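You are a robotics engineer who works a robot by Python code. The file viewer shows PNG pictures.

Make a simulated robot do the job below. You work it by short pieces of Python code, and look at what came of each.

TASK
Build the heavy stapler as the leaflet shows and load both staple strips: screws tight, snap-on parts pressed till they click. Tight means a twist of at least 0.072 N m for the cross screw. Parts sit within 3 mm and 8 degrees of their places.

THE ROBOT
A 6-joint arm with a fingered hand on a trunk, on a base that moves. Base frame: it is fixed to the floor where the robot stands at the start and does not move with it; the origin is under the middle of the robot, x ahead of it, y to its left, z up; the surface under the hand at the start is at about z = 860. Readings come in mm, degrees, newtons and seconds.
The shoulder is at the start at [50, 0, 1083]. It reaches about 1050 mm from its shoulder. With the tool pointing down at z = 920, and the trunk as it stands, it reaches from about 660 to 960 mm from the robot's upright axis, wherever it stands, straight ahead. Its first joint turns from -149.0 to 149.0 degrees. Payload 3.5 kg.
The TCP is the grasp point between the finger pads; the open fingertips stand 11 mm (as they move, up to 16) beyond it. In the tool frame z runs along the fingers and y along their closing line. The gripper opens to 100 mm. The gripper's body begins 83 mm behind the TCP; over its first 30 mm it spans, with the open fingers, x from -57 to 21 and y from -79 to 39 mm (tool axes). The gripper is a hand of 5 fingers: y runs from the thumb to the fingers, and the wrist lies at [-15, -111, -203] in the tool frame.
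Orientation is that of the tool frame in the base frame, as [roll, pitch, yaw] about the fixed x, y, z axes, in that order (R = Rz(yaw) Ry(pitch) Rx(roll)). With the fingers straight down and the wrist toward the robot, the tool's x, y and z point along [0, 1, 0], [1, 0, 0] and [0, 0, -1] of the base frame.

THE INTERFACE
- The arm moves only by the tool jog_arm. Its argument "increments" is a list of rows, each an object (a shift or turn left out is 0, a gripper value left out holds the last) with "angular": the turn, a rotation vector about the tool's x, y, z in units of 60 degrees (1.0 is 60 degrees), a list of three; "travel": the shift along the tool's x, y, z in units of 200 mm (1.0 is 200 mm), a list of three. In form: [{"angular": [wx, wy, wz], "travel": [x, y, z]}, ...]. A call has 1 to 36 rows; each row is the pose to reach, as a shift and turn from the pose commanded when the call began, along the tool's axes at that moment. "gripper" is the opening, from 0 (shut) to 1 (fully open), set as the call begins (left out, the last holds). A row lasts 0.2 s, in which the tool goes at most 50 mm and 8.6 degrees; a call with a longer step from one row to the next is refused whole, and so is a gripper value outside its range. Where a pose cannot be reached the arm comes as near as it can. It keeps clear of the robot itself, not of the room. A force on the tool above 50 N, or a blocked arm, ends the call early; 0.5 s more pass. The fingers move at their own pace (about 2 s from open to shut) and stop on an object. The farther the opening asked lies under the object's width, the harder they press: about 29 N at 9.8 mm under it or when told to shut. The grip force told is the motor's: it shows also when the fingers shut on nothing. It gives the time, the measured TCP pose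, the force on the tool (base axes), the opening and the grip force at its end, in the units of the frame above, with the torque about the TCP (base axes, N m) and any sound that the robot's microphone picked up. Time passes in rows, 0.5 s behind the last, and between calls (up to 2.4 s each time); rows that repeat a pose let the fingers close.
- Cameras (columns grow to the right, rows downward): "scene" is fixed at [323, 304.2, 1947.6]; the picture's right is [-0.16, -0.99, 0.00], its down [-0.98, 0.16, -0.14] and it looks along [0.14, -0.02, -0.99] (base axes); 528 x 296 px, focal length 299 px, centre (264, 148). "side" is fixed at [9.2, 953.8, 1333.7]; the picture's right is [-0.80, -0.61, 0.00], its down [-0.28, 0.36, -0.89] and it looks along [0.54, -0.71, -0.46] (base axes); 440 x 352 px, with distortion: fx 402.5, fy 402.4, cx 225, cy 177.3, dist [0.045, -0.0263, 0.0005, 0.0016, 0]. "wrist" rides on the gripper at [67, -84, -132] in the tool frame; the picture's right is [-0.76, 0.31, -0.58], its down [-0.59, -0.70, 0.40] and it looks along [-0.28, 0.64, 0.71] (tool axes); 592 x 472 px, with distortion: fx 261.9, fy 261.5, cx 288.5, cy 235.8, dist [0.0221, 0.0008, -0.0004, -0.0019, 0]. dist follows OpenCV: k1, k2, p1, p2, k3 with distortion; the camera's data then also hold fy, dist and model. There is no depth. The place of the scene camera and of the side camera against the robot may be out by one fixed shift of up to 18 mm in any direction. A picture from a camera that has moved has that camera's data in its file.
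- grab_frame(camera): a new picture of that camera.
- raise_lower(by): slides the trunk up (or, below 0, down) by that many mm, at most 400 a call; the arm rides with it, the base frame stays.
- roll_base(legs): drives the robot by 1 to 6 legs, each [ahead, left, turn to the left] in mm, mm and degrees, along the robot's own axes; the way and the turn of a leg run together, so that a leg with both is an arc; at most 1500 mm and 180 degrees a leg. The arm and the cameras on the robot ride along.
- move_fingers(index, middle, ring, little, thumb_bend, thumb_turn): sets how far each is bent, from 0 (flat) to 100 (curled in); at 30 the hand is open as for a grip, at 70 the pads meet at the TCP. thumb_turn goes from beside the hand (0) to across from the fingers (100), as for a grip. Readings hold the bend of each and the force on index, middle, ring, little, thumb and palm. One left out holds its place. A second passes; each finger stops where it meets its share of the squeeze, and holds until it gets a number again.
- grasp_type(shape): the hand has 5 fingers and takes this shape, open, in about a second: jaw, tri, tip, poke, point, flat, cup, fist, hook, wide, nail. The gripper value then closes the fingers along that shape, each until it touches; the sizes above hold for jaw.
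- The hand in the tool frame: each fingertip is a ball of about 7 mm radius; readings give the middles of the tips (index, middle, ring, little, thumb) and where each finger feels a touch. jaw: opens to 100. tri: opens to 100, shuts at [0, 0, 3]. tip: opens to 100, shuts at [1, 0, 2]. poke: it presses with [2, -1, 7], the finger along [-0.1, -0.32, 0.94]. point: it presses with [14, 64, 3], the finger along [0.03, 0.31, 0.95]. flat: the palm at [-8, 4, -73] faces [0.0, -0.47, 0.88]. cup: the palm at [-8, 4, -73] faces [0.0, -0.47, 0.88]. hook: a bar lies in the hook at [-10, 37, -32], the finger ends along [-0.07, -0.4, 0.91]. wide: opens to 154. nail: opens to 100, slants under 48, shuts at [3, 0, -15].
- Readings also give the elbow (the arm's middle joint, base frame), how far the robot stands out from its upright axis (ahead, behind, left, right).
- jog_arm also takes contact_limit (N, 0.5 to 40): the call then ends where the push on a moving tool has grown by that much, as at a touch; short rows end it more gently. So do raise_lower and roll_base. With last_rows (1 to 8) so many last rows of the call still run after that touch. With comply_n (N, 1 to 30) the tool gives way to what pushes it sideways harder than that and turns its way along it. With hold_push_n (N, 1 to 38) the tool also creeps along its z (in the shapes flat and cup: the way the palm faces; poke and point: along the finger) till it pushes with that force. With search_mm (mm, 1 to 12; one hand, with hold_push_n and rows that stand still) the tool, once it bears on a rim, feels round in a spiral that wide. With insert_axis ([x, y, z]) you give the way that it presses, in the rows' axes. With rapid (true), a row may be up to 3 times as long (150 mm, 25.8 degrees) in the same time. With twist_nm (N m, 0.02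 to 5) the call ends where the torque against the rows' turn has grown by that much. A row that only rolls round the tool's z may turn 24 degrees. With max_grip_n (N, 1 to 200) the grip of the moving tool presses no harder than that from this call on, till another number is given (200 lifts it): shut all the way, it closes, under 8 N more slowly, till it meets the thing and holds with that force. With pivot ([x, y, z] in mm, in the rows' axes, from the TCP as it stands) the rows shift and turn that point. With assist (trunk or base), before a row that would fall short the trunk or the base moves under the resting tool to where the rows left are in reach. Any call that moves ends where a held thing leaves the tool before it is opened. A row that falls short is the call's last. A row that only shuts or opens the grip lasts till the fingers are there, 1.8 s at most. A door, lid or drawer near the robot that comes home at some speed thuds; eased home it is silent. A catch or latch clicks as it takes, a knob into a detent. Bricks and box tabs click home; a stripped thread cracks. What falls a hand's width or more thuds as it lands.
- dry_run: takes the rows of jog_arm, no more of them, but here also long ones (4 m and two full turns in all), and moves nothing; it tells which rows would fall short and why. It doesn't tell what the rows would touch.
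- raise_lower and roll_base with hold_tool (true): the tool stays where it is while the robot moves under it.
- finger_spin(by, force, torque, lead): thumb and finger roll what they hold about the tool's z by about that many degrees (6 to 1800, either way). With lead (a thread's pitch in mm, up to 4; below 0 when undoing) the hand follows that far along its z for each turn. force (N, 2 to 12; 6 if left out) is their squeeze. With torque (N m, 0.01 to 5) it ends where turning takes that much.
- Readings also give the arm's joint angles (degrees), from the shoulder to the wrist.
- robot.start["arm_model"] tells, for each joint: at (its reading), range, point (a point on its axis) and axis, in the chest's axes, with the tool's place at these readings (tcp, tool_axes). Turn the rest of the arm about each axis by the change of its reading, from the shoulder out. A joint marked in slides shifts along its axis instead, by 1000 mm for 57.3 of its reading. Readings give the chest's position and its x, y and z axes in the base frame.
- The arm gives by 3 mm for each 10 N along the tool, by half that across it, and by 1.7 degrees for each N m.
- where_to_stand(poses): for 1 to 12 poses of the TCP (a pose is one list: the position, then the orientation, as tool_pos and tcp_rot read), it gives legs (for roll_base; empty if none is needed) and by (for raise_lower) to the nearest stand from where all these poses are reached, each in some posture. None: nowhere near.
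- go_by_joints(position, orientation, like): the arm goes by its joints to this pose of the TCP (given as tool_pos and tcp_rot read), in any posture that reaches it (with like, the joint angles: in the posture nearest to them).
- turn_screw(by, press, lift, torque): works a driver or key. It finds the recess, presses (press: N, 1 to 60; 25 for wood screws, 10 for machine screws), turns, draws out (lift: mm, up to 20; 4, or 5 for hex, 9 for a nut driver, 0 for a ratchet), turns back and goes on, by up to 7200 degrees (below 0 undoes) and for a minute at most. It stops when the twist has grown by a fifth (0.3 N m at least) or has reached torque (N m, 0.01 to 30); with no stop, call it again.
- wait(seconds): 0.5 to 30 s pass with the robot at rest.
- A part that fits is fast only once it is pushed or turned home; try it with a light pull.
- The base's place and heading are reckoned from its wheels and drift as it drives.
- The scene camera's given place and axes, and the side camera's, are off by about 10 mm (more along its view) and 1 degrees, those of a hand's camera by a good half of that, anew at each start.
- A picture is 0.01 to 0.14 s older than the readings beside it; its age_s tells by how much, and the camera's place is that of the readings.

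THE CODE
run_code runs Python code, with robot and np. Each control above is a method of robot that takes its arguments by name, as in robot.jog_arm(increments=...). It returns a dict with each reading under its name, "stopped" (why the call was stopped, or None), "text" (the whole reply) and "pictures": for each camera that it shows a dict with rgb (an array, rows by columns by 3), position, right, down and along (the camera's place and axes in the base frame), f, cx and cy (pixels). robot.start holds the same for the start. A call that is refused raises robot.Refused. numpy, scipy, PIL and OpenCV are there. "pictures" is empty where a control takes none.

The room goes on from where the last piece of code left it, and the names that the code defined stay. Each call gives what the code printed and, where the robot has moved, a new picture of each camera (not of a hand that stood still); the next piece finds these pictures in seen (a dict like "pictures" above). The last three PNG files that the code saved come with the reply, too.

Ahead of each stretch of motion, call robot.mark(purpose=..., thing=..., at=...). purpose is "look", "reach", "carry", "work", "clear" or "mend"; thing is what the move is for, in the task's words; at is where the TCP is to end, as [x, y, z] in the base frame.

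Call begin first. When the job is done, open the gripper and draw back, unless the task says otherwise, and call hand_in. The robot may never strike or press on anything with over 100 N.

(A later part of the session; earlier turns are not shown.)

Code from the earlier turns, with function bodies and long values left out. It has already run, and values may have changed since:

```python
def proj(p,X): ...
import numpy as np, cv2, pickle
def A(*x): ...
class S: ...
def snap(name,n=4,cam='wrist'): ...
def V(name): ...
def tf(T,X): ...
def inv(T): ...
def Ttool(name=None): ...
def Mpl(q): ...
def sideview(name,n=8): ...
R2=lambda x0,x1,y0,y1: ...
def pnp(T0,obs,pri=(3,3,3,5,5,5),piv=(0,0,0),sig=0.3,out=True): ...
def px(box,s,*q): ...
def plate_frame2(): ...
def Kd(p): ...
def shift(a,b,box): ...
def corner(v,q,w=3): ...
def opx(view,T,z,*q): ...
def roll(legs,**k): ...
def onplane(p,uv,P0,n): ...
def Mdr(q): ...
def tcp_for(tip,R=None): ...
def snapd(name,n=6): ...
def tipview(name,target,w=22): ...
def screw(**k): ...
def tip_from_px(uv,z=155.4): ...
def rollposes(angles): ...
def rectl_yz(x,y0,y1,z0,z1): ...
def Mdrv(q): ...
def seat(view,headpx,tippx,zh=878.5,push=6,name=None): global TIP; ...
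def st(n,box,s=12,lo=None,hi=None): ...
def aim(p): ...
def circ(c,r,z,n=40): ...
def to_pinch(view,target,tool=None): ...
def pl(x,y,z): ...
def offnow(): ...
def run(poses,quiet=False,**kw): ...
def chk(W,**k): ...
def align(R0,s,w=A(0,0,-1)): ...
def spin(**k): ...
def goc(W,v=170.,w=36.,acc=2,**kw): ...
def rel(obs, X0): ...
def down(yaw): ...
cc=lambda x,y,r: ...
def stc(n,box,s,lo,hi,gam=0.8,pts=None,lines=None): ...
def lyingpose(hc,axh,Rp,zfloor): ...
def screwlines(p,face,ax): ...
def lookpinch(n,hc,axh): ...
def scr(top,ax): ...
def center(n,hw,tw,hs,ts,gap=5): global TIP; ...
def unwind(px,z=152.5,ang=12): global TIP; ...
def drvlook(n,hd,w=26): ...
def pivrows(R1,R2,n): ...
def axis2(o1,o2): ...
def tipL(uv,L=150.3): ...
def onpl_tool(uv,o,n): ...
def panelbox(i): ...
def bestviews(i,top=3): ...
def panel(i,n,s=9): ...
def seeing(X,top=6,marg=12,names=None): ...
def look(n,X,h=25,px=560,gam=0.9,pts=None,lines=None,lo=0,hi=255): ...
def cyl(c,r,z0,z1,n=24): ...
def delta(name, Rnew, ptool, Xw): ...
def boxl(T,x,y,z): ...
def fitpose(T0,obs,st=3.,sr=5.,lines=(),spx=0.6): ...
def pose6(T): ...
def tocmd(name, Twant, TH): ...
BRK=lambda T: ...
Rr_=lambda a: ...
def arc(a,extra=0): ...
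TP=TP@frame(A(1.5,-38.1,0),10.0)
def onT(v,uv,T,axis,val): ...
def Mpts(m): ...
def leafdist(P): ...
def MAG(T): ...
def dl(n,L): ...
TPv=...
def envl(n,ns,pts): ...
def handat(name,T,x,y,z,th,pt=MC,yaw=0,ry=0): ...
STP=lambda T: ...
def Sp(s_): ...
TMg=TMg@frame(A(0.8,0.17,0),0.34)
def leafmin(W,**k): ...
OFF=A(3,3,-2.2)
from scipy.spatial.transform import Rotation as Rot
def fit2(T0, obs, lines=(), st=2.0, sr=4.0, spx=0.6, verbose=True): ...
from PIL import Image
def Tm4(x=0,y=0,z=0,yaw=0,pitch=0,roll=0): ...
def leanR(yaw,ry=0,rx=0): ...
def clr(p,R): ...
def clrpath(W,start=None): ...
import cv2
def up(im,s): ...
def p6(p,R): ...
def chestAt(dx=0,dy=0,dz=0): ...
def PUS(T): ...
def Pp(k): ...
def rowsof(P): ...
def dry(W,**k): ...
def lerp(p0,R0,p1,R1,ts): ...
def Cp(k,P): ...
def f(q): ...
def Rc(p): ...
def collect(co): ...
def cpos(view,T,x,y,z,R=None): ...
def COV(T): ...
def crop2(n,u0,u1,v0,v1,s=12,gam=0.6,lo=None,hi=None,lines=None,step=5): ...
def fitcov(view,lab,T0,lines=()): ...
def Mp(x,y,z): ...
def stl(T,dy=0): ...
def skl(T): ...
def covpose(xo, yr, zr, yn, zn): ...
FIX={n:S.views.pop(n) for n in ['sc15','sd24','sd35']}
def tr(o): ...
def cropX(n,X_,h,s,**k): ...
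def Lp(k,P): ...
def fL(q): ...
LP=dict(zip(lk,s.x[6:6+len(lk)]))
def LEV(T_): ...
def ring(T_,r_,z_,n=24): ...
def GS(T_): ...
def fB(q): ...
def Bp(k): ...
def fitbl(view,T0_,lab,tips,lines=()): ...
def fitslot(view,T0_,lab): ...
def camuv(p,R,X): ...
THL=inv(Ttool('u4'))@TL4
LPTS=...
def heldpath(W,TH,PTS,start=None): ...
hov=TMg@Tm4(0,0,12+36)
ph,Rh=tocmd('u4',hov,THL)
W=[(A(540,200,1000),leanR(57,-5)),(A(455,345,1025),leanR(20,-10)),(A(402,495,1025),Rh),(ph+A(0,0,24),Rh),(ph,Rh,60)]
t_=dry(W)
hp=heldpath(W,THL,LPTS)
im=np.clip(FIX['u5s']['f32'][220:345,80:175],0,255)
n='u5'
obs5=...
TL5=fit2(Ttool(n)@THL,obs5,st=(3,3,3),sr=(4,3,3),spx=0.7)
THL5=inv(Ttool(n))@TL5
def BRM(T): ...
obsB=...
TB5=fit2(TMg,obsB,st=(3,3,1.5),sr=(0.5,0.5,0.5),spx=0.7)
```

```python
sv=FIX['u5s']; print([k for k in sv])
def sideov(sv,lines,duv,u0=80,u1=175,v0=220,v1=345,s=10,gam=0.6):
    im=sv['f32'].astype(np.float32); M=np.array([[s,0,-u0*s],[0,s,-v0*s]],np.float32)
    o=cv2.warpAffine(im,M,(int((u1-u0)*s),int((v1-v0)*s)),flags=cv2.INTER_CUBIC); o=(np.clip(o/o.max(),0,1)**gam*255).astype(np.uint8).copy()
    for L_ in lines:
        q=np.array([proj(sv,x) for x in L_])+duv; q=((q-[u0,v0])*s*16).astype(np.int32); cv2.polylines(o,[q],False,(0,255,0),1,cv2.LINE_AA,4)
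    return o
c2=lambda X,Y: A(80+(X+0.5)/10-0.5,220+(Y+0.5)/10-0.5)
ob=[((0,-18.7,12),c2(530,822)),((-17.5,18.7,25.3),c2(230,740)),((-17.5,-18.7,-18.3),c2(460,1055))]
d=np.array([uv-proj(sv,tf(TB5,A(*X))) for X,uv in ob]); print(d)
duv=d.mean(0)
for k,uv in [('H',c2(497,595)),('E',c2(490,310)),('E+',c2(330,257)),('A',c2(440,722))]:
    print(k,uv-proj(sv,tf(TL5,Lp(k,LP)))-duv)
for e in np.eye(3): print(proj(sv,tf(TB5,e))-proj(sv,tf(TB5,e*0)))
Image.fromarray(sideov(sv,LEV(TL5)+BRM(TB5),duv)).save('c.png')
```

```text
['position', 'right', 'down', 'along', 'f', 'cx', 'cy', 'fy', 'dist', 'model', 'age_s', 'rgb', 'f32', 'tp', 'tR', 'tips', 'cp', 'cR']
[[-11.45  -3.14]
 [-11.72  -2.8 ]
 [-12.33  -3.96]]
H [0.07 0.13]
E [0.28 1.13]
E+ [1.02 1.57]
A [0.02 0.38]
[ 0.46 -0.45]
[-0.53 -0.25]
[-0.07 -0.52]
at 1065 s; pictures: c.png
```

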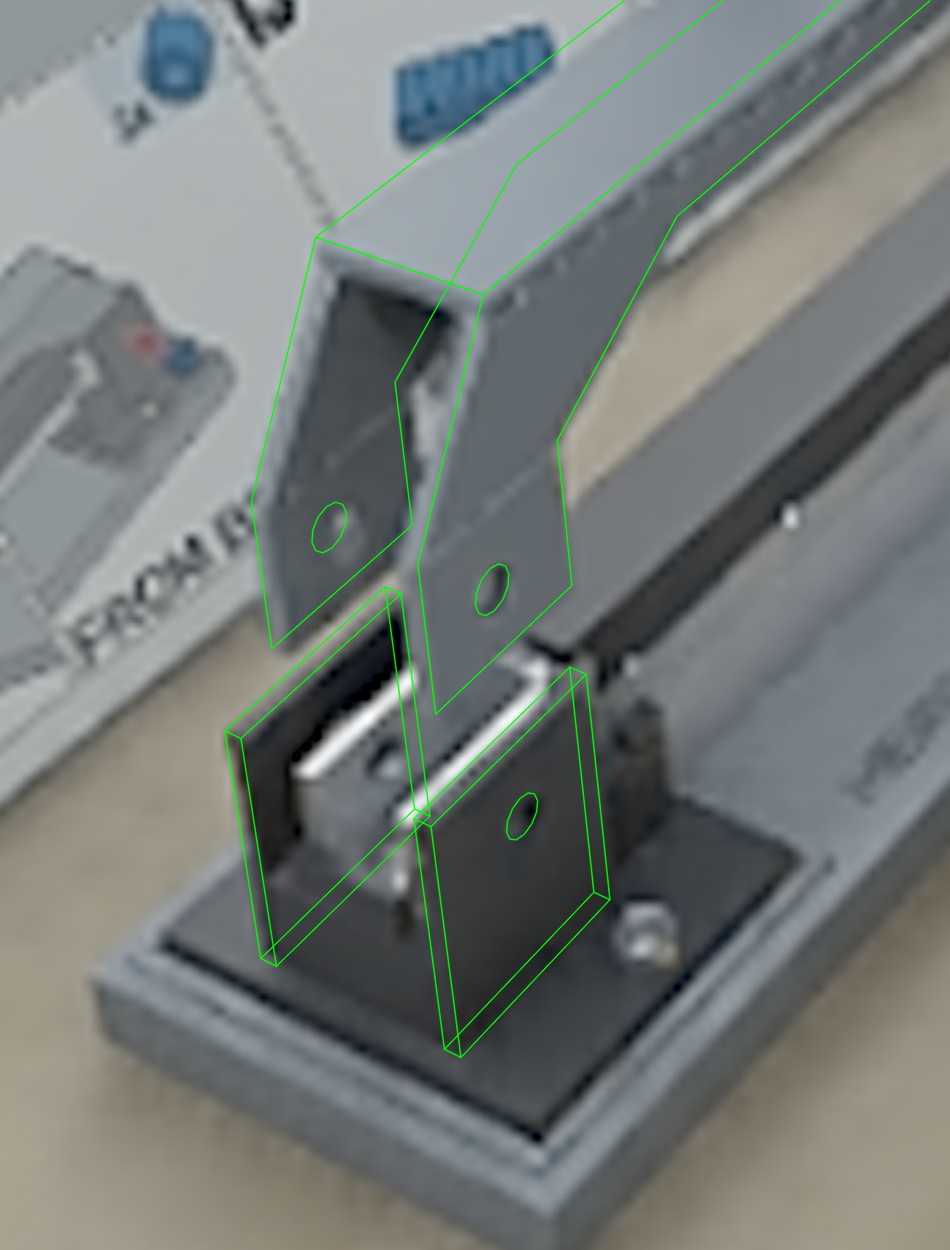

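```python
want=TB5@Tm4(0,0,39.6)
p,R=tocmd('u5',want,THL5); print(p-S.cp,np.degrees(Rot.from_matrix(R@S.cR.T).as_rotvec()))
robot.mark(purpose='carry',thing='lever',at=(p+OFF).round().tolist())
r=goc([(p,R)],v=25,w=5)
print(r['touch'])
snapd('u6',8)
p=snap('u6s',12,'side'); FIX['u6s']=S.views.pop('u6s')
TL6=Ttool('u6')@THL5
print(pose6(inv(TB5)@TL6))
Image.fromarray(crop2('u6',0,150,95,290,s=8,gam=0.55,step=10)).save('a.png')
Image.fromarray(crop2('u6',300,460,325,425,s=9,gam=0.8,step=10,lines=LEV(TL6))).save('b.png')
Image.fromarray(sideov(FIX['u6s'],LEV(TL6)+BRM(TB5),duv)).save('c.png')
```

```text
[-0.11  0.77 -9.43] [-1.59 -1.5  -1.32]
t 1066.9 pos [395.6, 562.8, 980.1] rot [178.7, 12.8, 97.4] F [0.2, -0.1, -2.7] T [0.03, 0.01, 0.02] w 18.5 gf 29.2 stop None
    touch: [[10.3, 11.4, 3.7], [-11.7, 13.3, 3.4], -, -, [-0.6, -16.5, 2.8]] | joints allow a turn about the tool's z of: [70.0, -110.0] | stops so far: 1, the hardest at 53 N
    meas-cmd [ 4.31  3.64 -1.08] [ 0.05 -0.1  -0.22] q [-59.1, 89.7, 0.0, 9.6, -37.7, -75.5, 52.5] chest z 1183.0
[[10.3, 11.4, 3.7], [-11.7, 13.3, 3.4], None, None, [-0.6, -16.5, 2.8]]
[ 0.01 -0.29 39.21 -0.1  -0.23 -0.12]
at 1067 s; pictures: scene, wrist, side, a.png, b.png, c.png
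```

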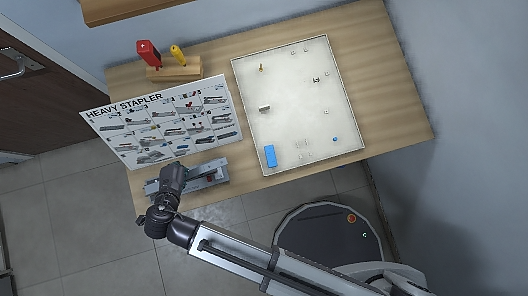

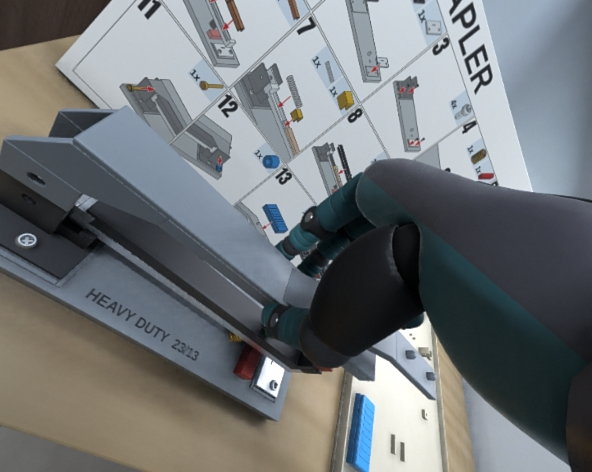

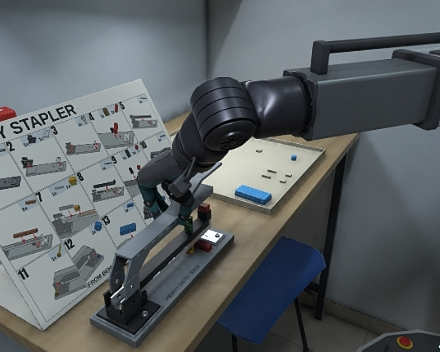

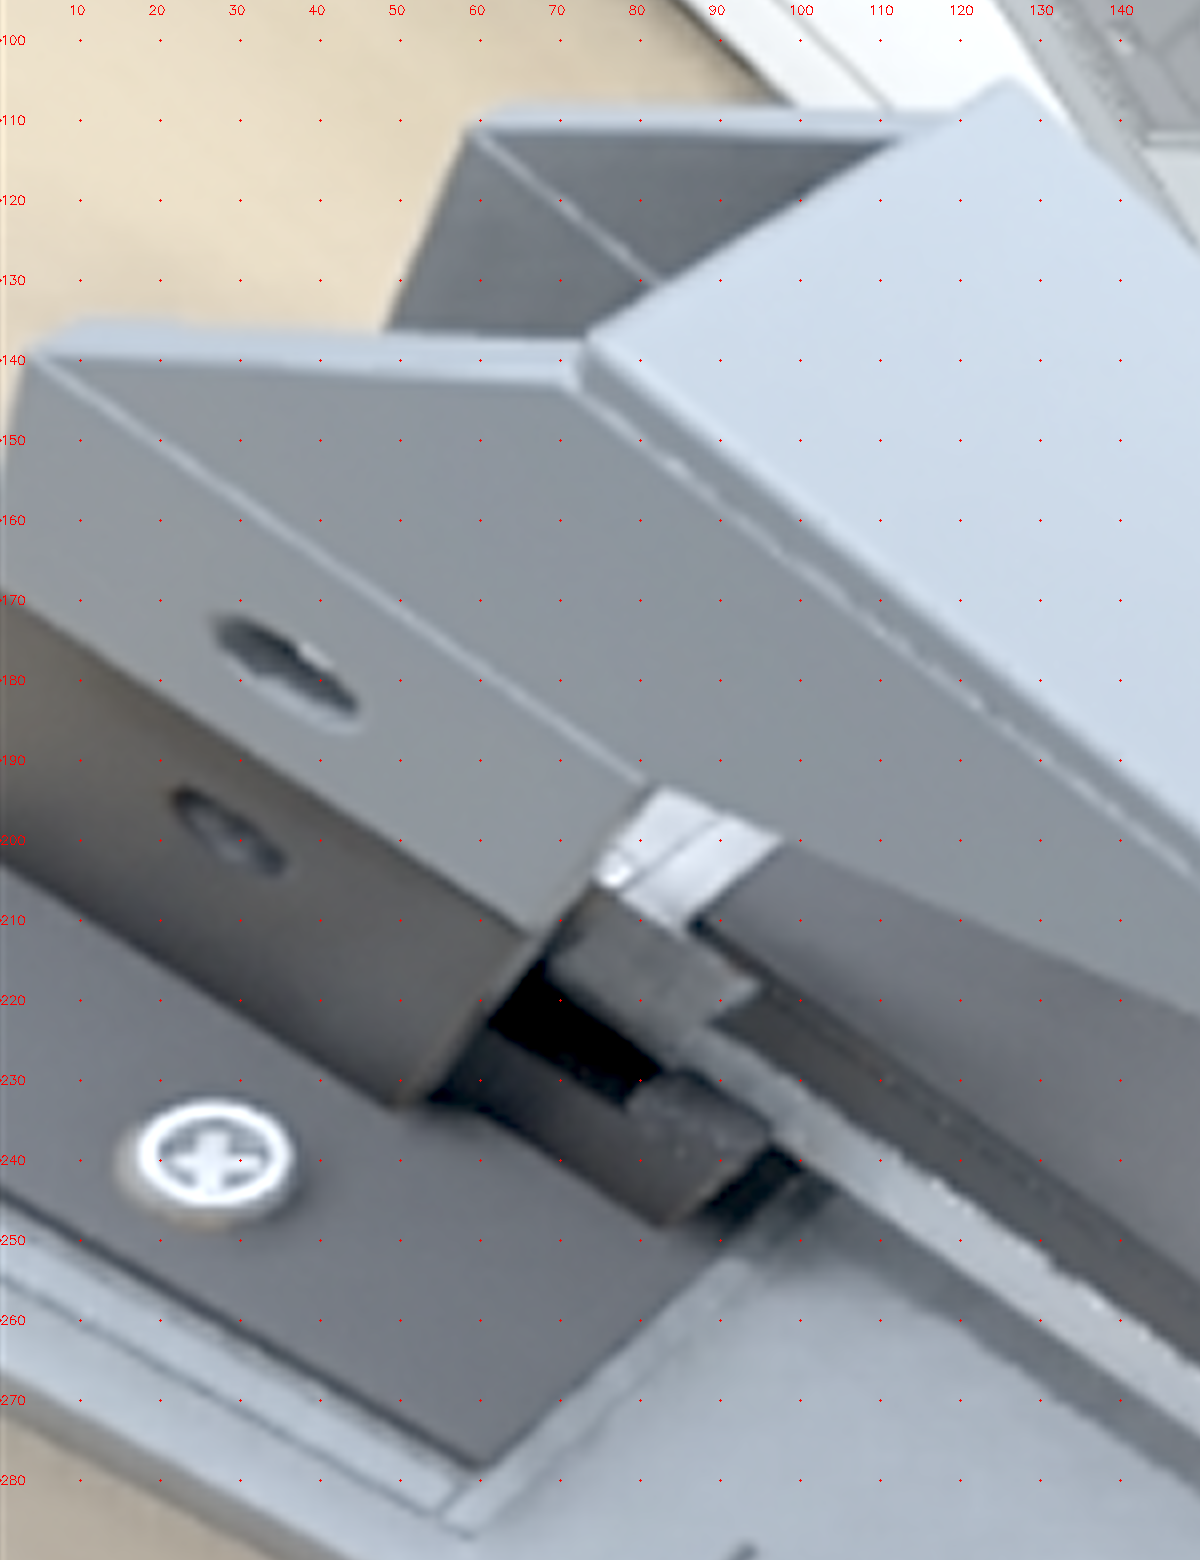

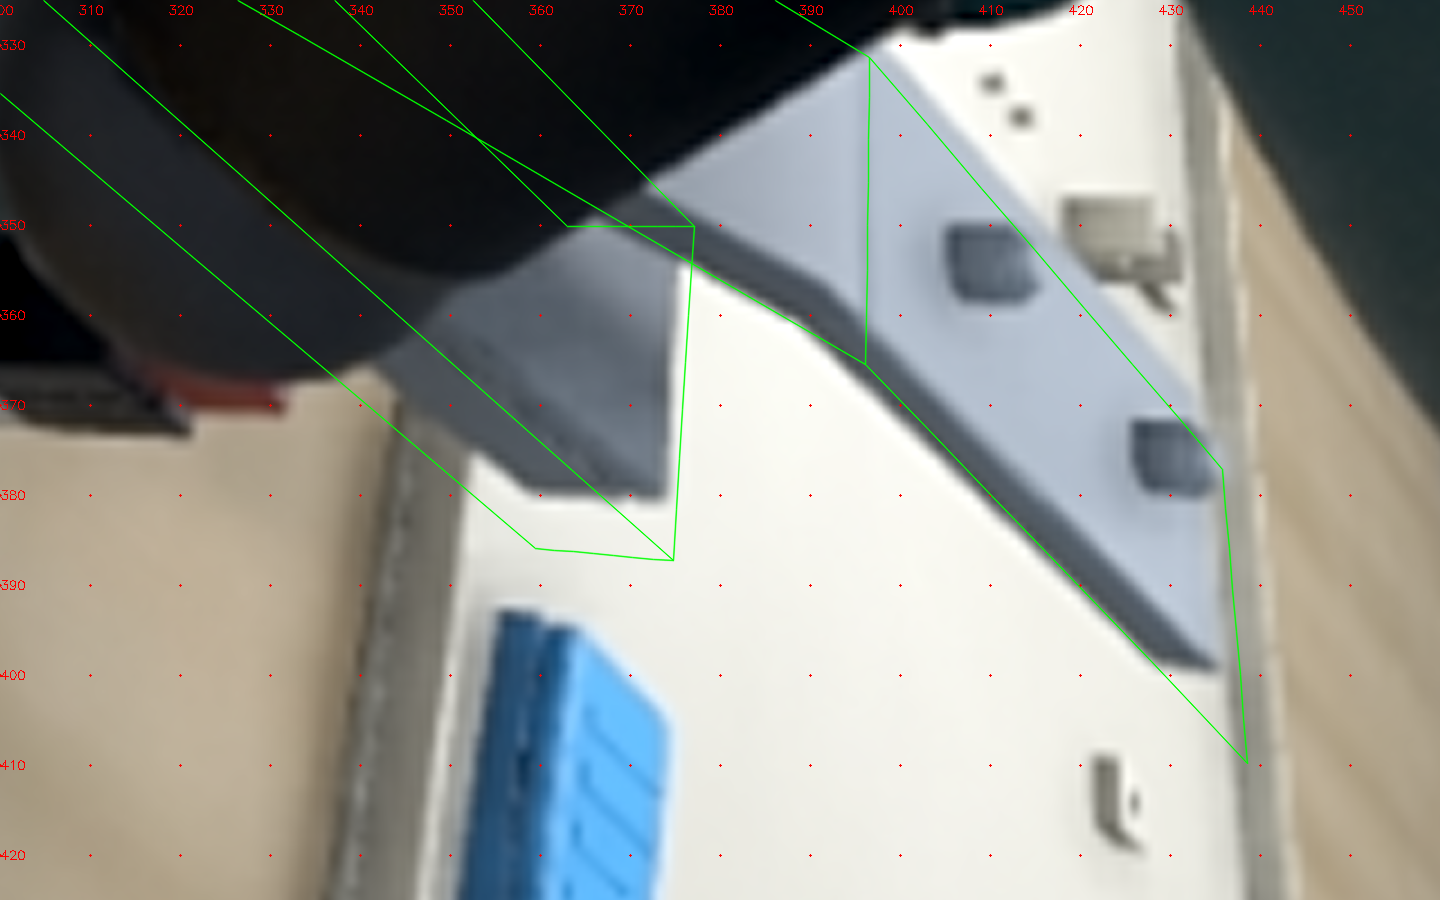

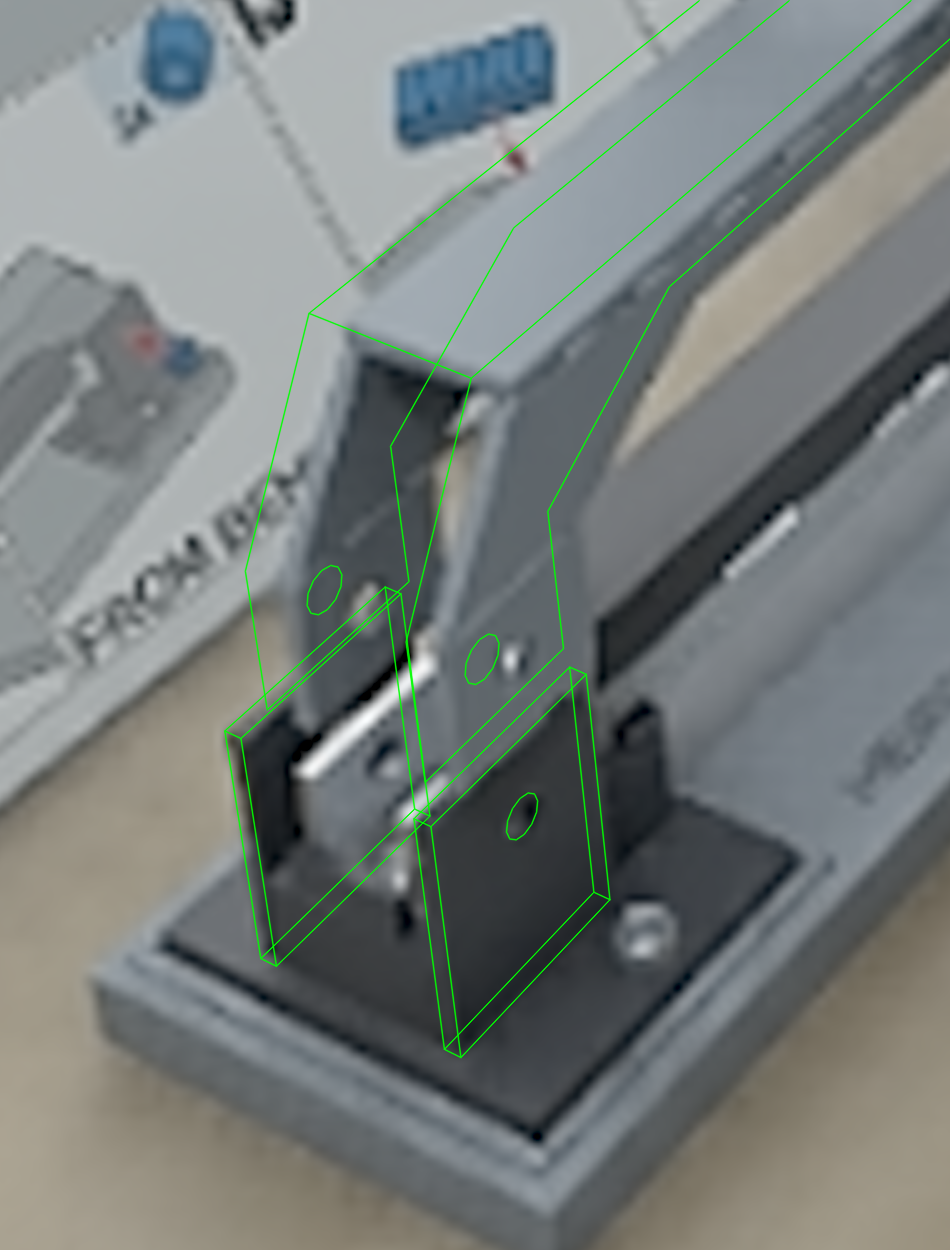

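```python
n='u6'
FE6={'B':(66,212.3),'C':(81,193.2),'D':(3.5,139.2),'D+':(63,107.8),'E':(73,137.8),'E+':(126,104.4),'H':(35.7,179),'T':(435.7,399.5),'T+':(433.5,369),'G':(374,380.6),'Gb':(358.7,379.8)}
TL6=fit2(Ttool(n)@THL5,[(n,Lp(k,LP),uv) for k,uv in FE6.items()],st=(3,6,5),sr=(4,3,4),spx=0.7)
THL6=inv(Ttool(n))@TL6
print('touch',tf(inv(THL6),np.array([t for t in S.last['touch'] if t is not None])).round(1))
obsB=[(n,(16,-18.7,-18.3),(49.3,233.7)),(n,(0,-18.7,12),(28.3,199))]
TB6=fit2(TB5,obsB,st=(1,1,1),sr=(0.3,0.3,0.3),spx=0.7)
print(pose6(inv(TB6)@TL6))
def gray(n): return cv2.cvtColor(np.clip(S.views[n]['f32'],0,255).astype(np.uint8),cv2.COLOR_RGB2GRAY)
def trackpt(n0,n1,uv,h=7,sr=16,guess=None):
    a=cv2.cvtColor(S.views[n0]['f32'].astype(np.float32),cv2.COLOR_RGB2GRAY); b=cv2.cvtColor(S.views[n1]['f32'].astype(np.float32),cv2.COLOR_RGB2GRAY)
    g=np.array(uv if guess is None else guess,float); k=4
    P=cv2.resize(cv2.getRectSubPix(a,(2*h+1,2*h+1),tuple(map(float,uv))),None,fx=k,fy=k,interpolation=cv2.INTER_CUBIC)
    Q=cv2.resize(cv2.getRectSubPix(b,(2*(h+sr)+1,2*(h+sr)+1),tuple(map(float,g))),None,fx=k,fy=k,interpolation=cv2.INTER_CUBIC)
    m=cv2.matchTemplate(Q,P,cv2.TM_CCOEFF_NORMED); _,mx,_,loc=cv2.minMaxLoc(m)
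    return g+np.array(loc)/k-sr,mx
snapd('u7',8)
for k,uv in FE6.items(): q,m=trackpt('u6','u7',uv); print(k,(q-uv).round(2),round(m,2))
print(S.last['time_s'],S.views['u7'].get('age_s'))
```

```text
dq [-0.09 -6.48  2.17 -0.13  0.83  2.69] sd [0.12 0.31 0.59 0.34 0.15 0.13] res [ 1.  -0.9  0.1  0.3 -0.6 -0.3  0.1  0.8 -0.1 -0.3  0.   0.2 -0.2  0.   0.   0.5 -0.8 -0.5  0.3  0.3  0.5 -0.1]
touch [[115.5  14.4  37. ]
 [136.9  15.1  42.5]
 [124.5 -14.1  39.7]]
dq [-0.18 -0.17 -0.26  0.11  0.03  0.05] sd [0.27 0.39 0.93 0.29 0.28 0.29] res [-0.1  0.7  0.2 -0.6]
[ 0.06 -6.52 41.66 -0.34  0.58  2.52]
B [0. 0.] 1.0
C [0. 0.] 1.0
D [0. 0.] 1.0
D+ [0. 0.] 1.0
E [0. 0.] 1.0
E+ [0. 0.] 1.0
H [0. 0.] 1.0
T [0. 0.] 1.0
T+ [0. 0.] 1.0
G [0. 0.] 1.0
Gb [0. 0.] 1.0
1066.9 0.044
at 1067 s; pictures: none, as the robot has not moved
```

```python
for n in ['u3','u4','u5','u6']: print(n,np.array(S.views[n]['tips']).round(1).tolist())
KF=['C','D','D+','E','E+','H','T','T+','G','Gb']
def trackL(n,ref='u6',FE=FE6,TH=THL6,keys=KF,vb=False):
    ob=[]
    for k in keys:
        if k in ('C','D'): continue
        q,m=trackpt(ref,n,FE[k],h=9 if k=='H' else 7,sr=22)
        if m>0.8: ob.append((n,Lp(k,LP),q))
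        if vb: print(k,(q-FE[k]).round(1),round(m,2))
    for X,uv in [((223.8,0,80),(410,354.3)),((263.7,0,80),(430.3,376))]:
        q,m=trackpt(ref,n,uv,h=6,sr=14); base=proj(V(ref),tf(Ttool(ref)@TH,A(*X)))
        if m>0.8: ob.append((n,X,q-A(*uv)+base))
    return fit2(Ttool(n)@TH,ob,st=(2,8,5),sr=(2,3,5),spx=0.7)
want=TB6@Tm4(0,0,40.5)
p,R=tocmd('u6',want,THL6); print(p-S.cp,np.degrees(Rot.from_matrix(R@S.cR.T).as_rotvec()))
robot.mark(purpose='carry',thing='lever',at=(p+OFF).round().tolist())
r=goc([(p,R)],v=15,w=3)
print(r['touch'],np.array(r['fingertips']).round(1).tolist())
snapd('u8',6)
TL8=trackL('u8',vb=True); print(pose6(inv(TB6)@TL8))
Image.fromarray(crop2('u8',0,150,95,290,s=8,gam=0.55,step=10,lines=LEV(TL8)+BRM(TB6))).save('a.png')
```

```text
u3 [[6.5, 15.9, 4.2], [-8.1, 16.2, 2.8], [-23.0, -19.3, -48.9], [-30.8, -17.8, -56.9], [-1.0, -22.1, 2.7]]
u4 [[6.4, 15.4, 3.7], [-8.1, 16.2, 2.8], [-23.3, -18.9, -55.1], [-30.7, -17.3, -63.2], [-0.2, -22.1, 2.9]]
u5 [[9.6, 16.3, 4.4], [-12.6, 16.9, 3.9], [-23.3, -18.9, -55.1], [-30.7, -17.3, -63.2], [-0.5, -21.6, 1.7]]
u6 [[10.6, 14.8, 3.7], [-12.6, 16.9, 3.9], [-23.3, -18.9, -55.1], [-30.7, -17.3, -63.2], [-1.8, -22.2, 3.5]]
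[0.75 0.36 0.11] [-0.51 -0.42 -2.53]
t 1068.5 pos [396.5, 563.3, 979.3] rot [178.7, 13.4, 95.2] F [0.4, -0.9, -1.6] T [0.0, 0.03, 0.03] w 17.9 gf 29.3 stop None
    touch: [[2.9, 12.5, 2.5], [-7.0, 12.0, 2.9], -, -, [-1.2, -17.4, 3.4]] | joints allow a turn about the tool's z of: [60.0, -110.0] | stops so far: 1, the hardest at 53 N
    meas-cmd [ 4.46  3.78 -2.  ] [-0.03  0.25  0.11] q [-59.4, 89.6, 0.0, 10.0, -38.5, -77.3, 54.3] chest z 1183.0
[[2.9, 12.5, 2.5], [-7.0, 12.0, 2.9], None, None, [-1.2, -17.4, 3.4]] [[3.4, 16.0, 4.4], [-7.8, 15.8, 3.1], [-23.3, -18.9, -55.1], [-30.7, -17.3, -63.2], [-1.8, -22.2, 3.5]]
D+ [-18.8  10.8] 0.98
E [ 18.2 -15. ] 0.63
E+ [-14.  -10.2] 0.84
H [ 22.  -21.2] 0.5
T [-15.    9.2] 0.68
T+ [ 0.2 22. ] 0.8
G [-2.  16.8] 0.87
Gb [22. -7.] 0.87
dq [-1.01 -7.2   4.1   3.68 -0.44  0.67] sd [0.28 0.65 1.01 0.72 0.27 0.27] res [  2.6 -10.9  -1.9  10.4   8.7 -11.2   7.4  -5.9 -17.   15.9]
[-1.07 -7.7  43.75  3.36 -0.43  0.93]
at 1069 s; pictures: scene, wrist, side, a.png
```

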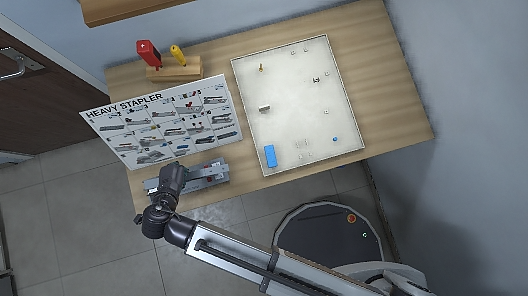

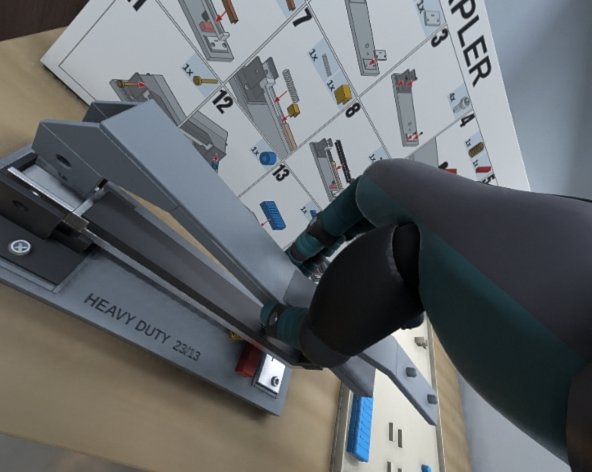

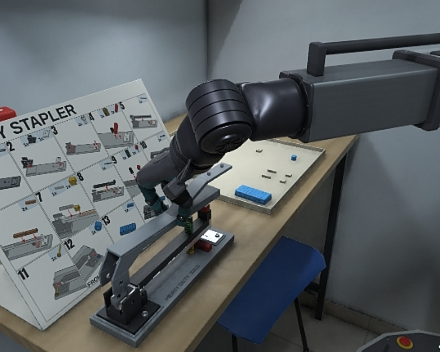

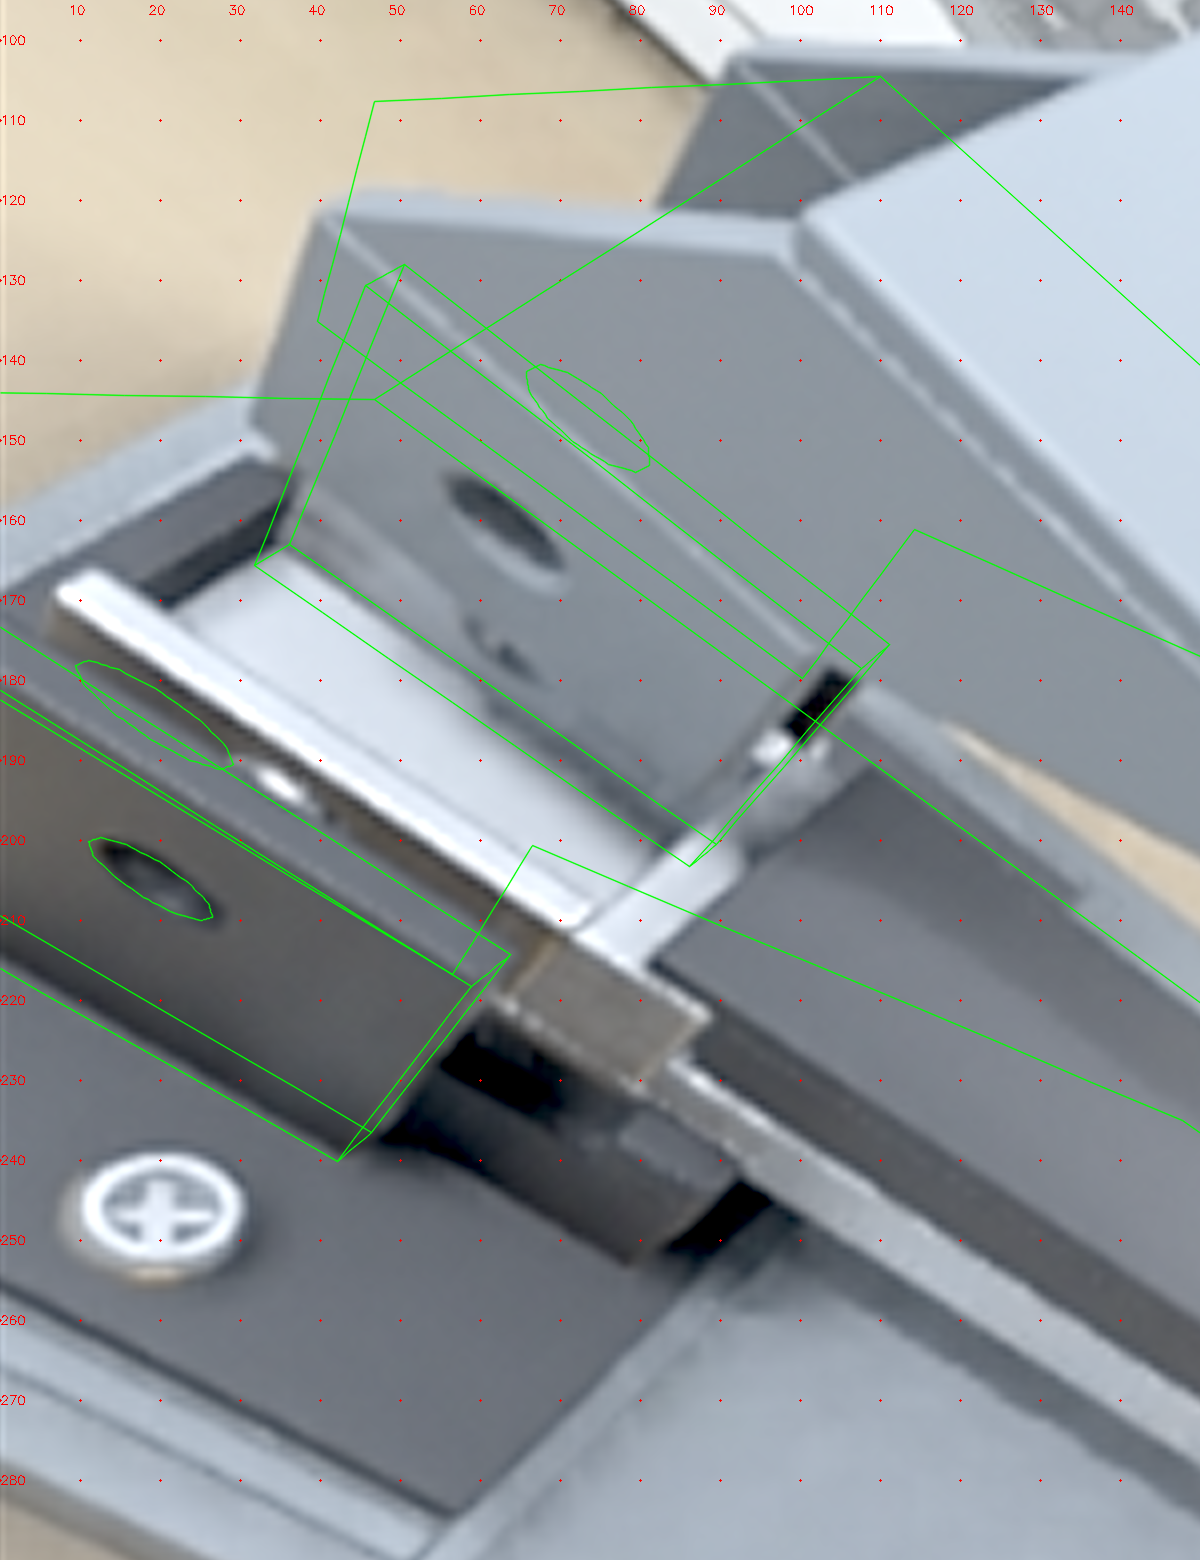

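```python
from scipy.optimize import minimize
from scipy.ndimage import map_coordinates, gaussian_filter
w_=LP['w']; wh_=LP['wh']
def seg(a,b,t0=0,t1=1,n=8): a=np.array(a,float); b=np.array(b,float); return [(a+(b-a)*t,(b-a)/np.linalg.norm(b-a)) for t in np.linspace(t0,t1,n)]
LE=(seg(Lp('D',LP),(4.5,-w_,43),0.1,0.9,8)+seg(Lp('E',LP),Lp('E+',LP),0.15,0.9,8)+seg(Lp('E',LP),Lp('G',LP),0.03,0.42,14)+seg(Lp('E+',LP),Lp('G+',LP),0.02,0.42,14)+seg(Lp('C',LP),Lp('F',LP),0.1,0.9,8)
    +seg(Lp('F',LP),Lp('Gb',LP),0.02,0.3,8)+seg(Lp('A',LP),Lp('D',LP),0.3,0.9,5)+seg(Lp('D+',LP),(4.5,w_,43),0.1,0.6,6)+seg(Lp('G',LP),Lp('Gb',LP),0.1,0.9,5)+seg(Lp('G',LP),Lp('G+',LP),0.1,0.6,5)
    +seg(Lp('R1',LP),Lp('T',LP),0.15,0.9,8)+seg(Lp('R1+',LP),Lp('T+',LP),0.15,0.9,8)+seg(Lp('T',LP),Lp('T+',LP),0.1,0.9,4))
LEX=np.array([e[0] for e in LE]); LED=np.array([e[1] for e in LE])
def projN(v,X):
    d=np.asarray(X)-v['position']; x=d@v['right']/(d@v['along']); y=d@v['down']/(d@v['along'])
    k1,k2,p1,p2,k3=v['dist']; r2=x*x+y*y; c=1+k1*r2+k2*r2*r2+k3*r2**3
    return np.c_[v['f']*(x*c+2*p1*x*y+p2*(r2+2*x*x))+v['cx'],v.get('fy',v['f'])*(y*c+p1*(r2+2*y*y)+2*p2*x*y)+v['cy']]
print(projN(V('u8'),[[400,600,900]]),proj(V('u8'),A(400,600,900)))
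def edgefit(n,T0,X,D,piv,grid,sig=(2.0,0.9),st=(1.5,1.5,1.5),sr=(1.5,6,10)):
    v=V(n); im=np.log(S.views[n]['f32'].astype(np.float32)+20)
    def Tq(q):
        M=np.eye(4); M[:3,:3]=Rot.from_rotvec(np.radians(q[3:])).as_matrix(); M[:3,3]=q[:3]+piv-M[:3,:3]@piv; return T0@M
    G={s:[(gaussian_filter(im[...,c],s,order=(0,1))*s,gaussian_filter(im[...,c],s,order=(1,0))*s) for c in range(3)] for s in sig}
    def sc(q,s):
        T=Tq(q); P=projN(v,tf(T,X)); Q=projN(v,tf(T,X+D)); t=Q-P; t/=np.linalg.norm(t,axis=1)[:,None]
        g=0
        for gx,gy in G[s]: g=g+(map_coordinates(gx,P[:,::-1].T,order=1)*-t[:,1]+map_coordinates(gy,P[:,::-1].T,order=1)*t[:,0])**2
        g=np.sqrt(g/3); return np.sum(np.sqrt(g+1e-4))/len(X)-0.002*(np.sum((q[:3]/np.array(st))**2)+np.sum((q[3:]/np.array(sr))**2))
    c=sorted([(sc(np.array(q,float),sig[0]),q) for q in grid],key=lambda a:-a[0])[:3]; best=None
    for _,q in c:
        q=np.array(q,float)
        for s in sig: q=minimize(lambda q:-sc(q,s),q,method='Nelder-Mead',options=dict(initial_simplex=np.vstack([q,q+0.5*np.eye(6)]),xatol=0.02,fatol=1e-5)).x
        if best is None or sc(q,sig[-1])>best[0]: best=(sc(q,sig[-1]),q)
    return Tq(best[1]),best[1],best[0]
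LG=[(0,0,0,0,b,c) for b in np.arange(-5,5.1,0.7) for c in np.arange(-9,9.1,0.5)]
def trackL(n):
    T,q,s=edgefit(n,Ttool(n)@THL,LEX,LED,A(125,0,39.5),LG); print(n,'in hand',q.round(2),round(s,3)); return T
for n in ['u4','u5','u6','u8']:
    T=trackL(n); print('   ',pose6(inv(TB6)@T))
TL8=T
Image.fromarray(crop2('u8',0,460,80,440,s=3.3,gam=0.7,lines=LEV(TL8)+BRM(TB6),step=1000)).save('a.png')
```

```text
[[182.95 264.94]] [182.95 264.94]
u4 in hand [-0.15 -0.05  0.11  0.47 -0.08 -0.01] 0.39
    [530.94  19.43  42.16   0.08  11.44  81.74]
u5 in hand [-0.07 -0.02 -0.33 -0.34  1.63  1.34] 0.361
    [-0.16 -3.39 53.82 -0.52  1.81  1.43]
u6 in hand [ 0.24 -0.51 -0.02 -0.33  2.51  4.03] 0.333
    [ 0.11 -6.32 42.19  0.61  0.63  2.71]
u8 in hand [ 1.33 -0.31 -0.09  0.72  2.65 -2.15] 0.357
    [ 1.62 14.01 40.7   1.81  0.32 -5.69]
at 1069 s; pictures: a.png
```

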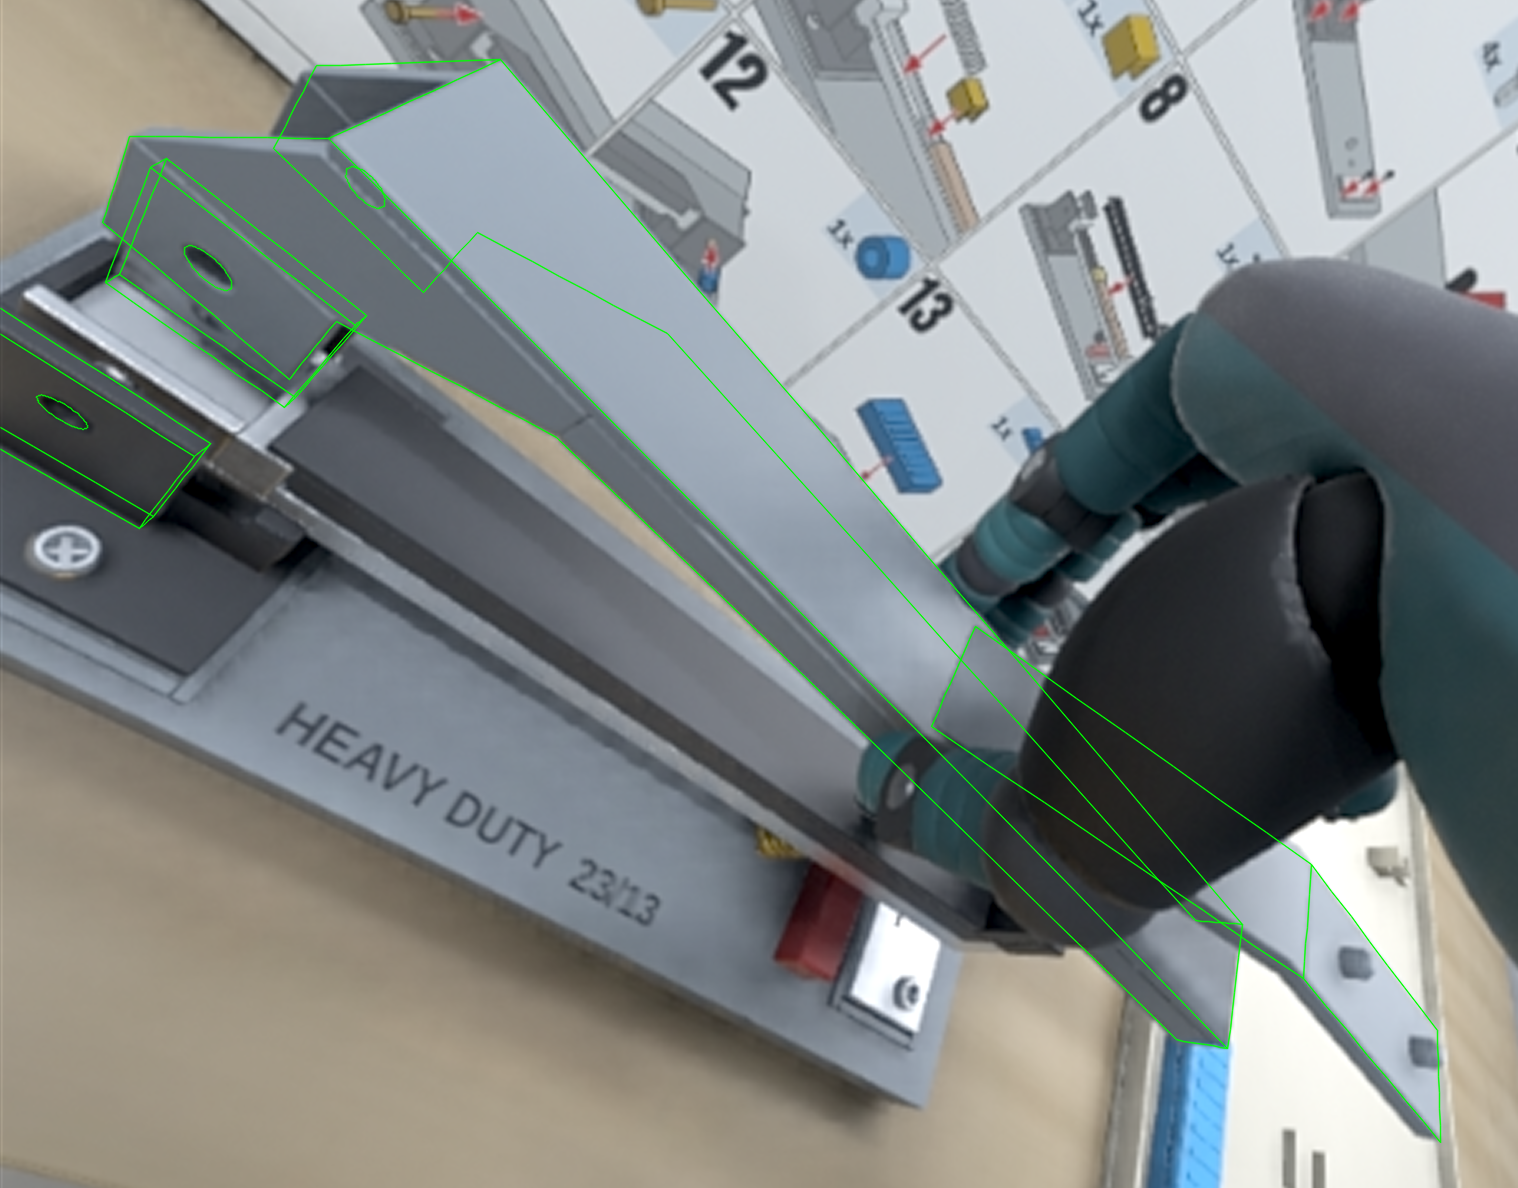

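```python
robot.mark(purpose='carry',thing='lever',at=(S.cp+OFF).round().tolist())
r=run([(S.cp,S.cR)],max_grip_n=13,quiet=True)
for i in range(4):
    print(r['time_s'],np.array(r['fingertips'])[[0,1,4]].round(1).tolist(),r['finger forces'],r['gripper_force'])
    snapd('u9%d'%i,2); T=trackL('u9%d'%i); print('   ',pose6(inv(TB6)@T))
    if i<3: r=robot.wait(seconds=0.5); S.last=r
```

```text
1069.2 [[9.0, 14.7, 4.8], [-7.8, 17.1, 4.0], [-3.4, -22.5, 2.2]] [7.9, 8.2, 0.0, 0.1, 16.3, 0.0] 14.6
u90 in hand [ 0.78 -0.02 -2.45 -1.93  2.68  7.68] 0.297
    [ 0.83 -8.89 38.36 -1.03  0.3   4.09]
1069.7 [[10.2, 15.9, 3.8], [-9.5, 16.8, 3.5], [-2.0, -23.4, 2.5]] [7.2, 5.7, 0.1, 0.0, 12.9, 0.0] 13.3
u91 in hand [ 0.46 -0.62 -0.76 -0.78  4.5   4.16] 0.334
    [-1.11 -1.05 43.89  0.26  2.07  0.62]
1070.2 [[8.9, 16.2, 4.6], [-9.5, 16.8, 3.5], [0.1, -22.7, 2.8]] [6.7, 5.3, 0.0, 0.1, 12.0, 0.1] 13.2
u92 in hand [ 0.06 -0.51 -0.73 -0.82  4.09  1.63] 0.349
    [-1.19  4.63 43.06  0.22  1.69 -1.92]
1070.7 [[8.9, 16.2, 4.6], [-9.5, 16.8, 3.5], [0.1, -22.7, 2.8]] [6.8, 5.3, 0.0, 0.0, 12.0, 0.0] 13.4
u93 in hand [ 0.07 -0.52 -0.7  -0.81  4.12  1.62] 0.35
    [-1.2   4.67 43.14  0.23  1.71 -1.93]
at 1071 s; pictures: scene, wrist, side
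```

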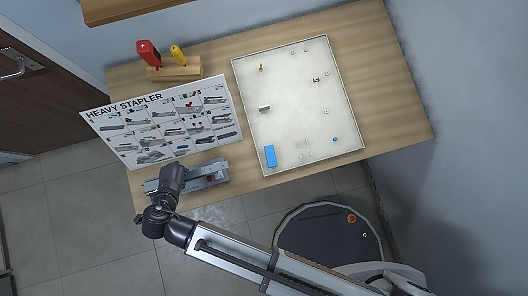

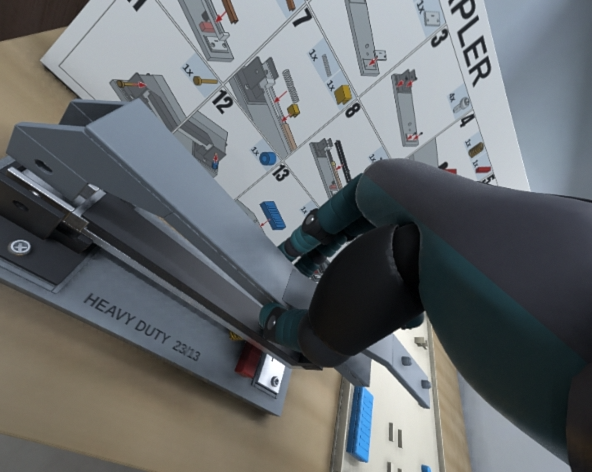

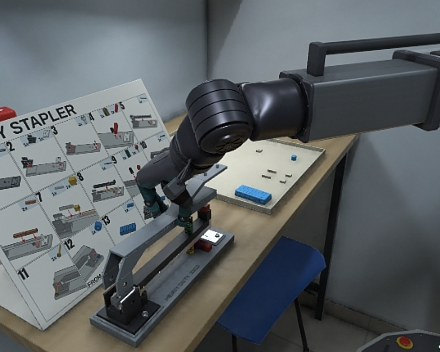

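```python
THL9=inv(Ttool('u93'))@T
want=TB6@Tm4(0,0,39.0)
p,R=tocmd('u93',want,THL9); print(p-S.cp,np.degrees(Rot.from_matrix(R@S.cR.T).as_rotvec()))
robot.mark(purpose='carry',thing='lever',at=(p+OFF).round().tolist())
r=goc([(p,R)],v=12,w=3)
snapd('u10',6); p_=snap('u10s',10,'side'); FIX['u10s']=S.views.pop('u10s')
TL10=trackL('u10'); print('   ',pose6(inv(TB6)@TL10))
Image.fromarray(crop2('u10',0,150,95,290,s=7,gam=0.55,step=10,lines=LEV(TL10)+BRM(TB6))).save('a.png')
Image.fromarray(sideov(FIX['u10s'],LEV(TL10)+BRM(TB5),duv)).save('c.png')
```

```text
[-0.28 -0.   -0.43] [-1.74  0.01  1.92]
t 1072.1 pos [396.3, 563.0, 979.5] rot [178.5, 15.3, 96.7] F [-0.3, -0.4, -1.7] T [-0.01, -0.03, 0.03] w 20.3 gf 12.7 stop None
    touch: [[9.2, 11.3, 3.5], [-10.0, 10.8, 4.6], -, -, [1.1, -17.5, 2.7]] | joints allow a turn about the tool's z of: [60.0, -110.0] | stops so far: 1, the hardest at 53 N
    meas-cmd [ 4.54  3.49 -1.37] [-0.16 -0.15 -0.27] q [-59.6, 89.5, 0.0, 10.0, -39.4, -77.4, 52.5] chest z 1183.0
u10 in hand [-0.6  -1.25 -1.06 -0.1   5.64  0.71] 0.357
    [-0.77  2.58 42.13  1.19  1.38 -1.22]
at 1072 s; pictures: scene, wrist, side, a.png, c.png
```

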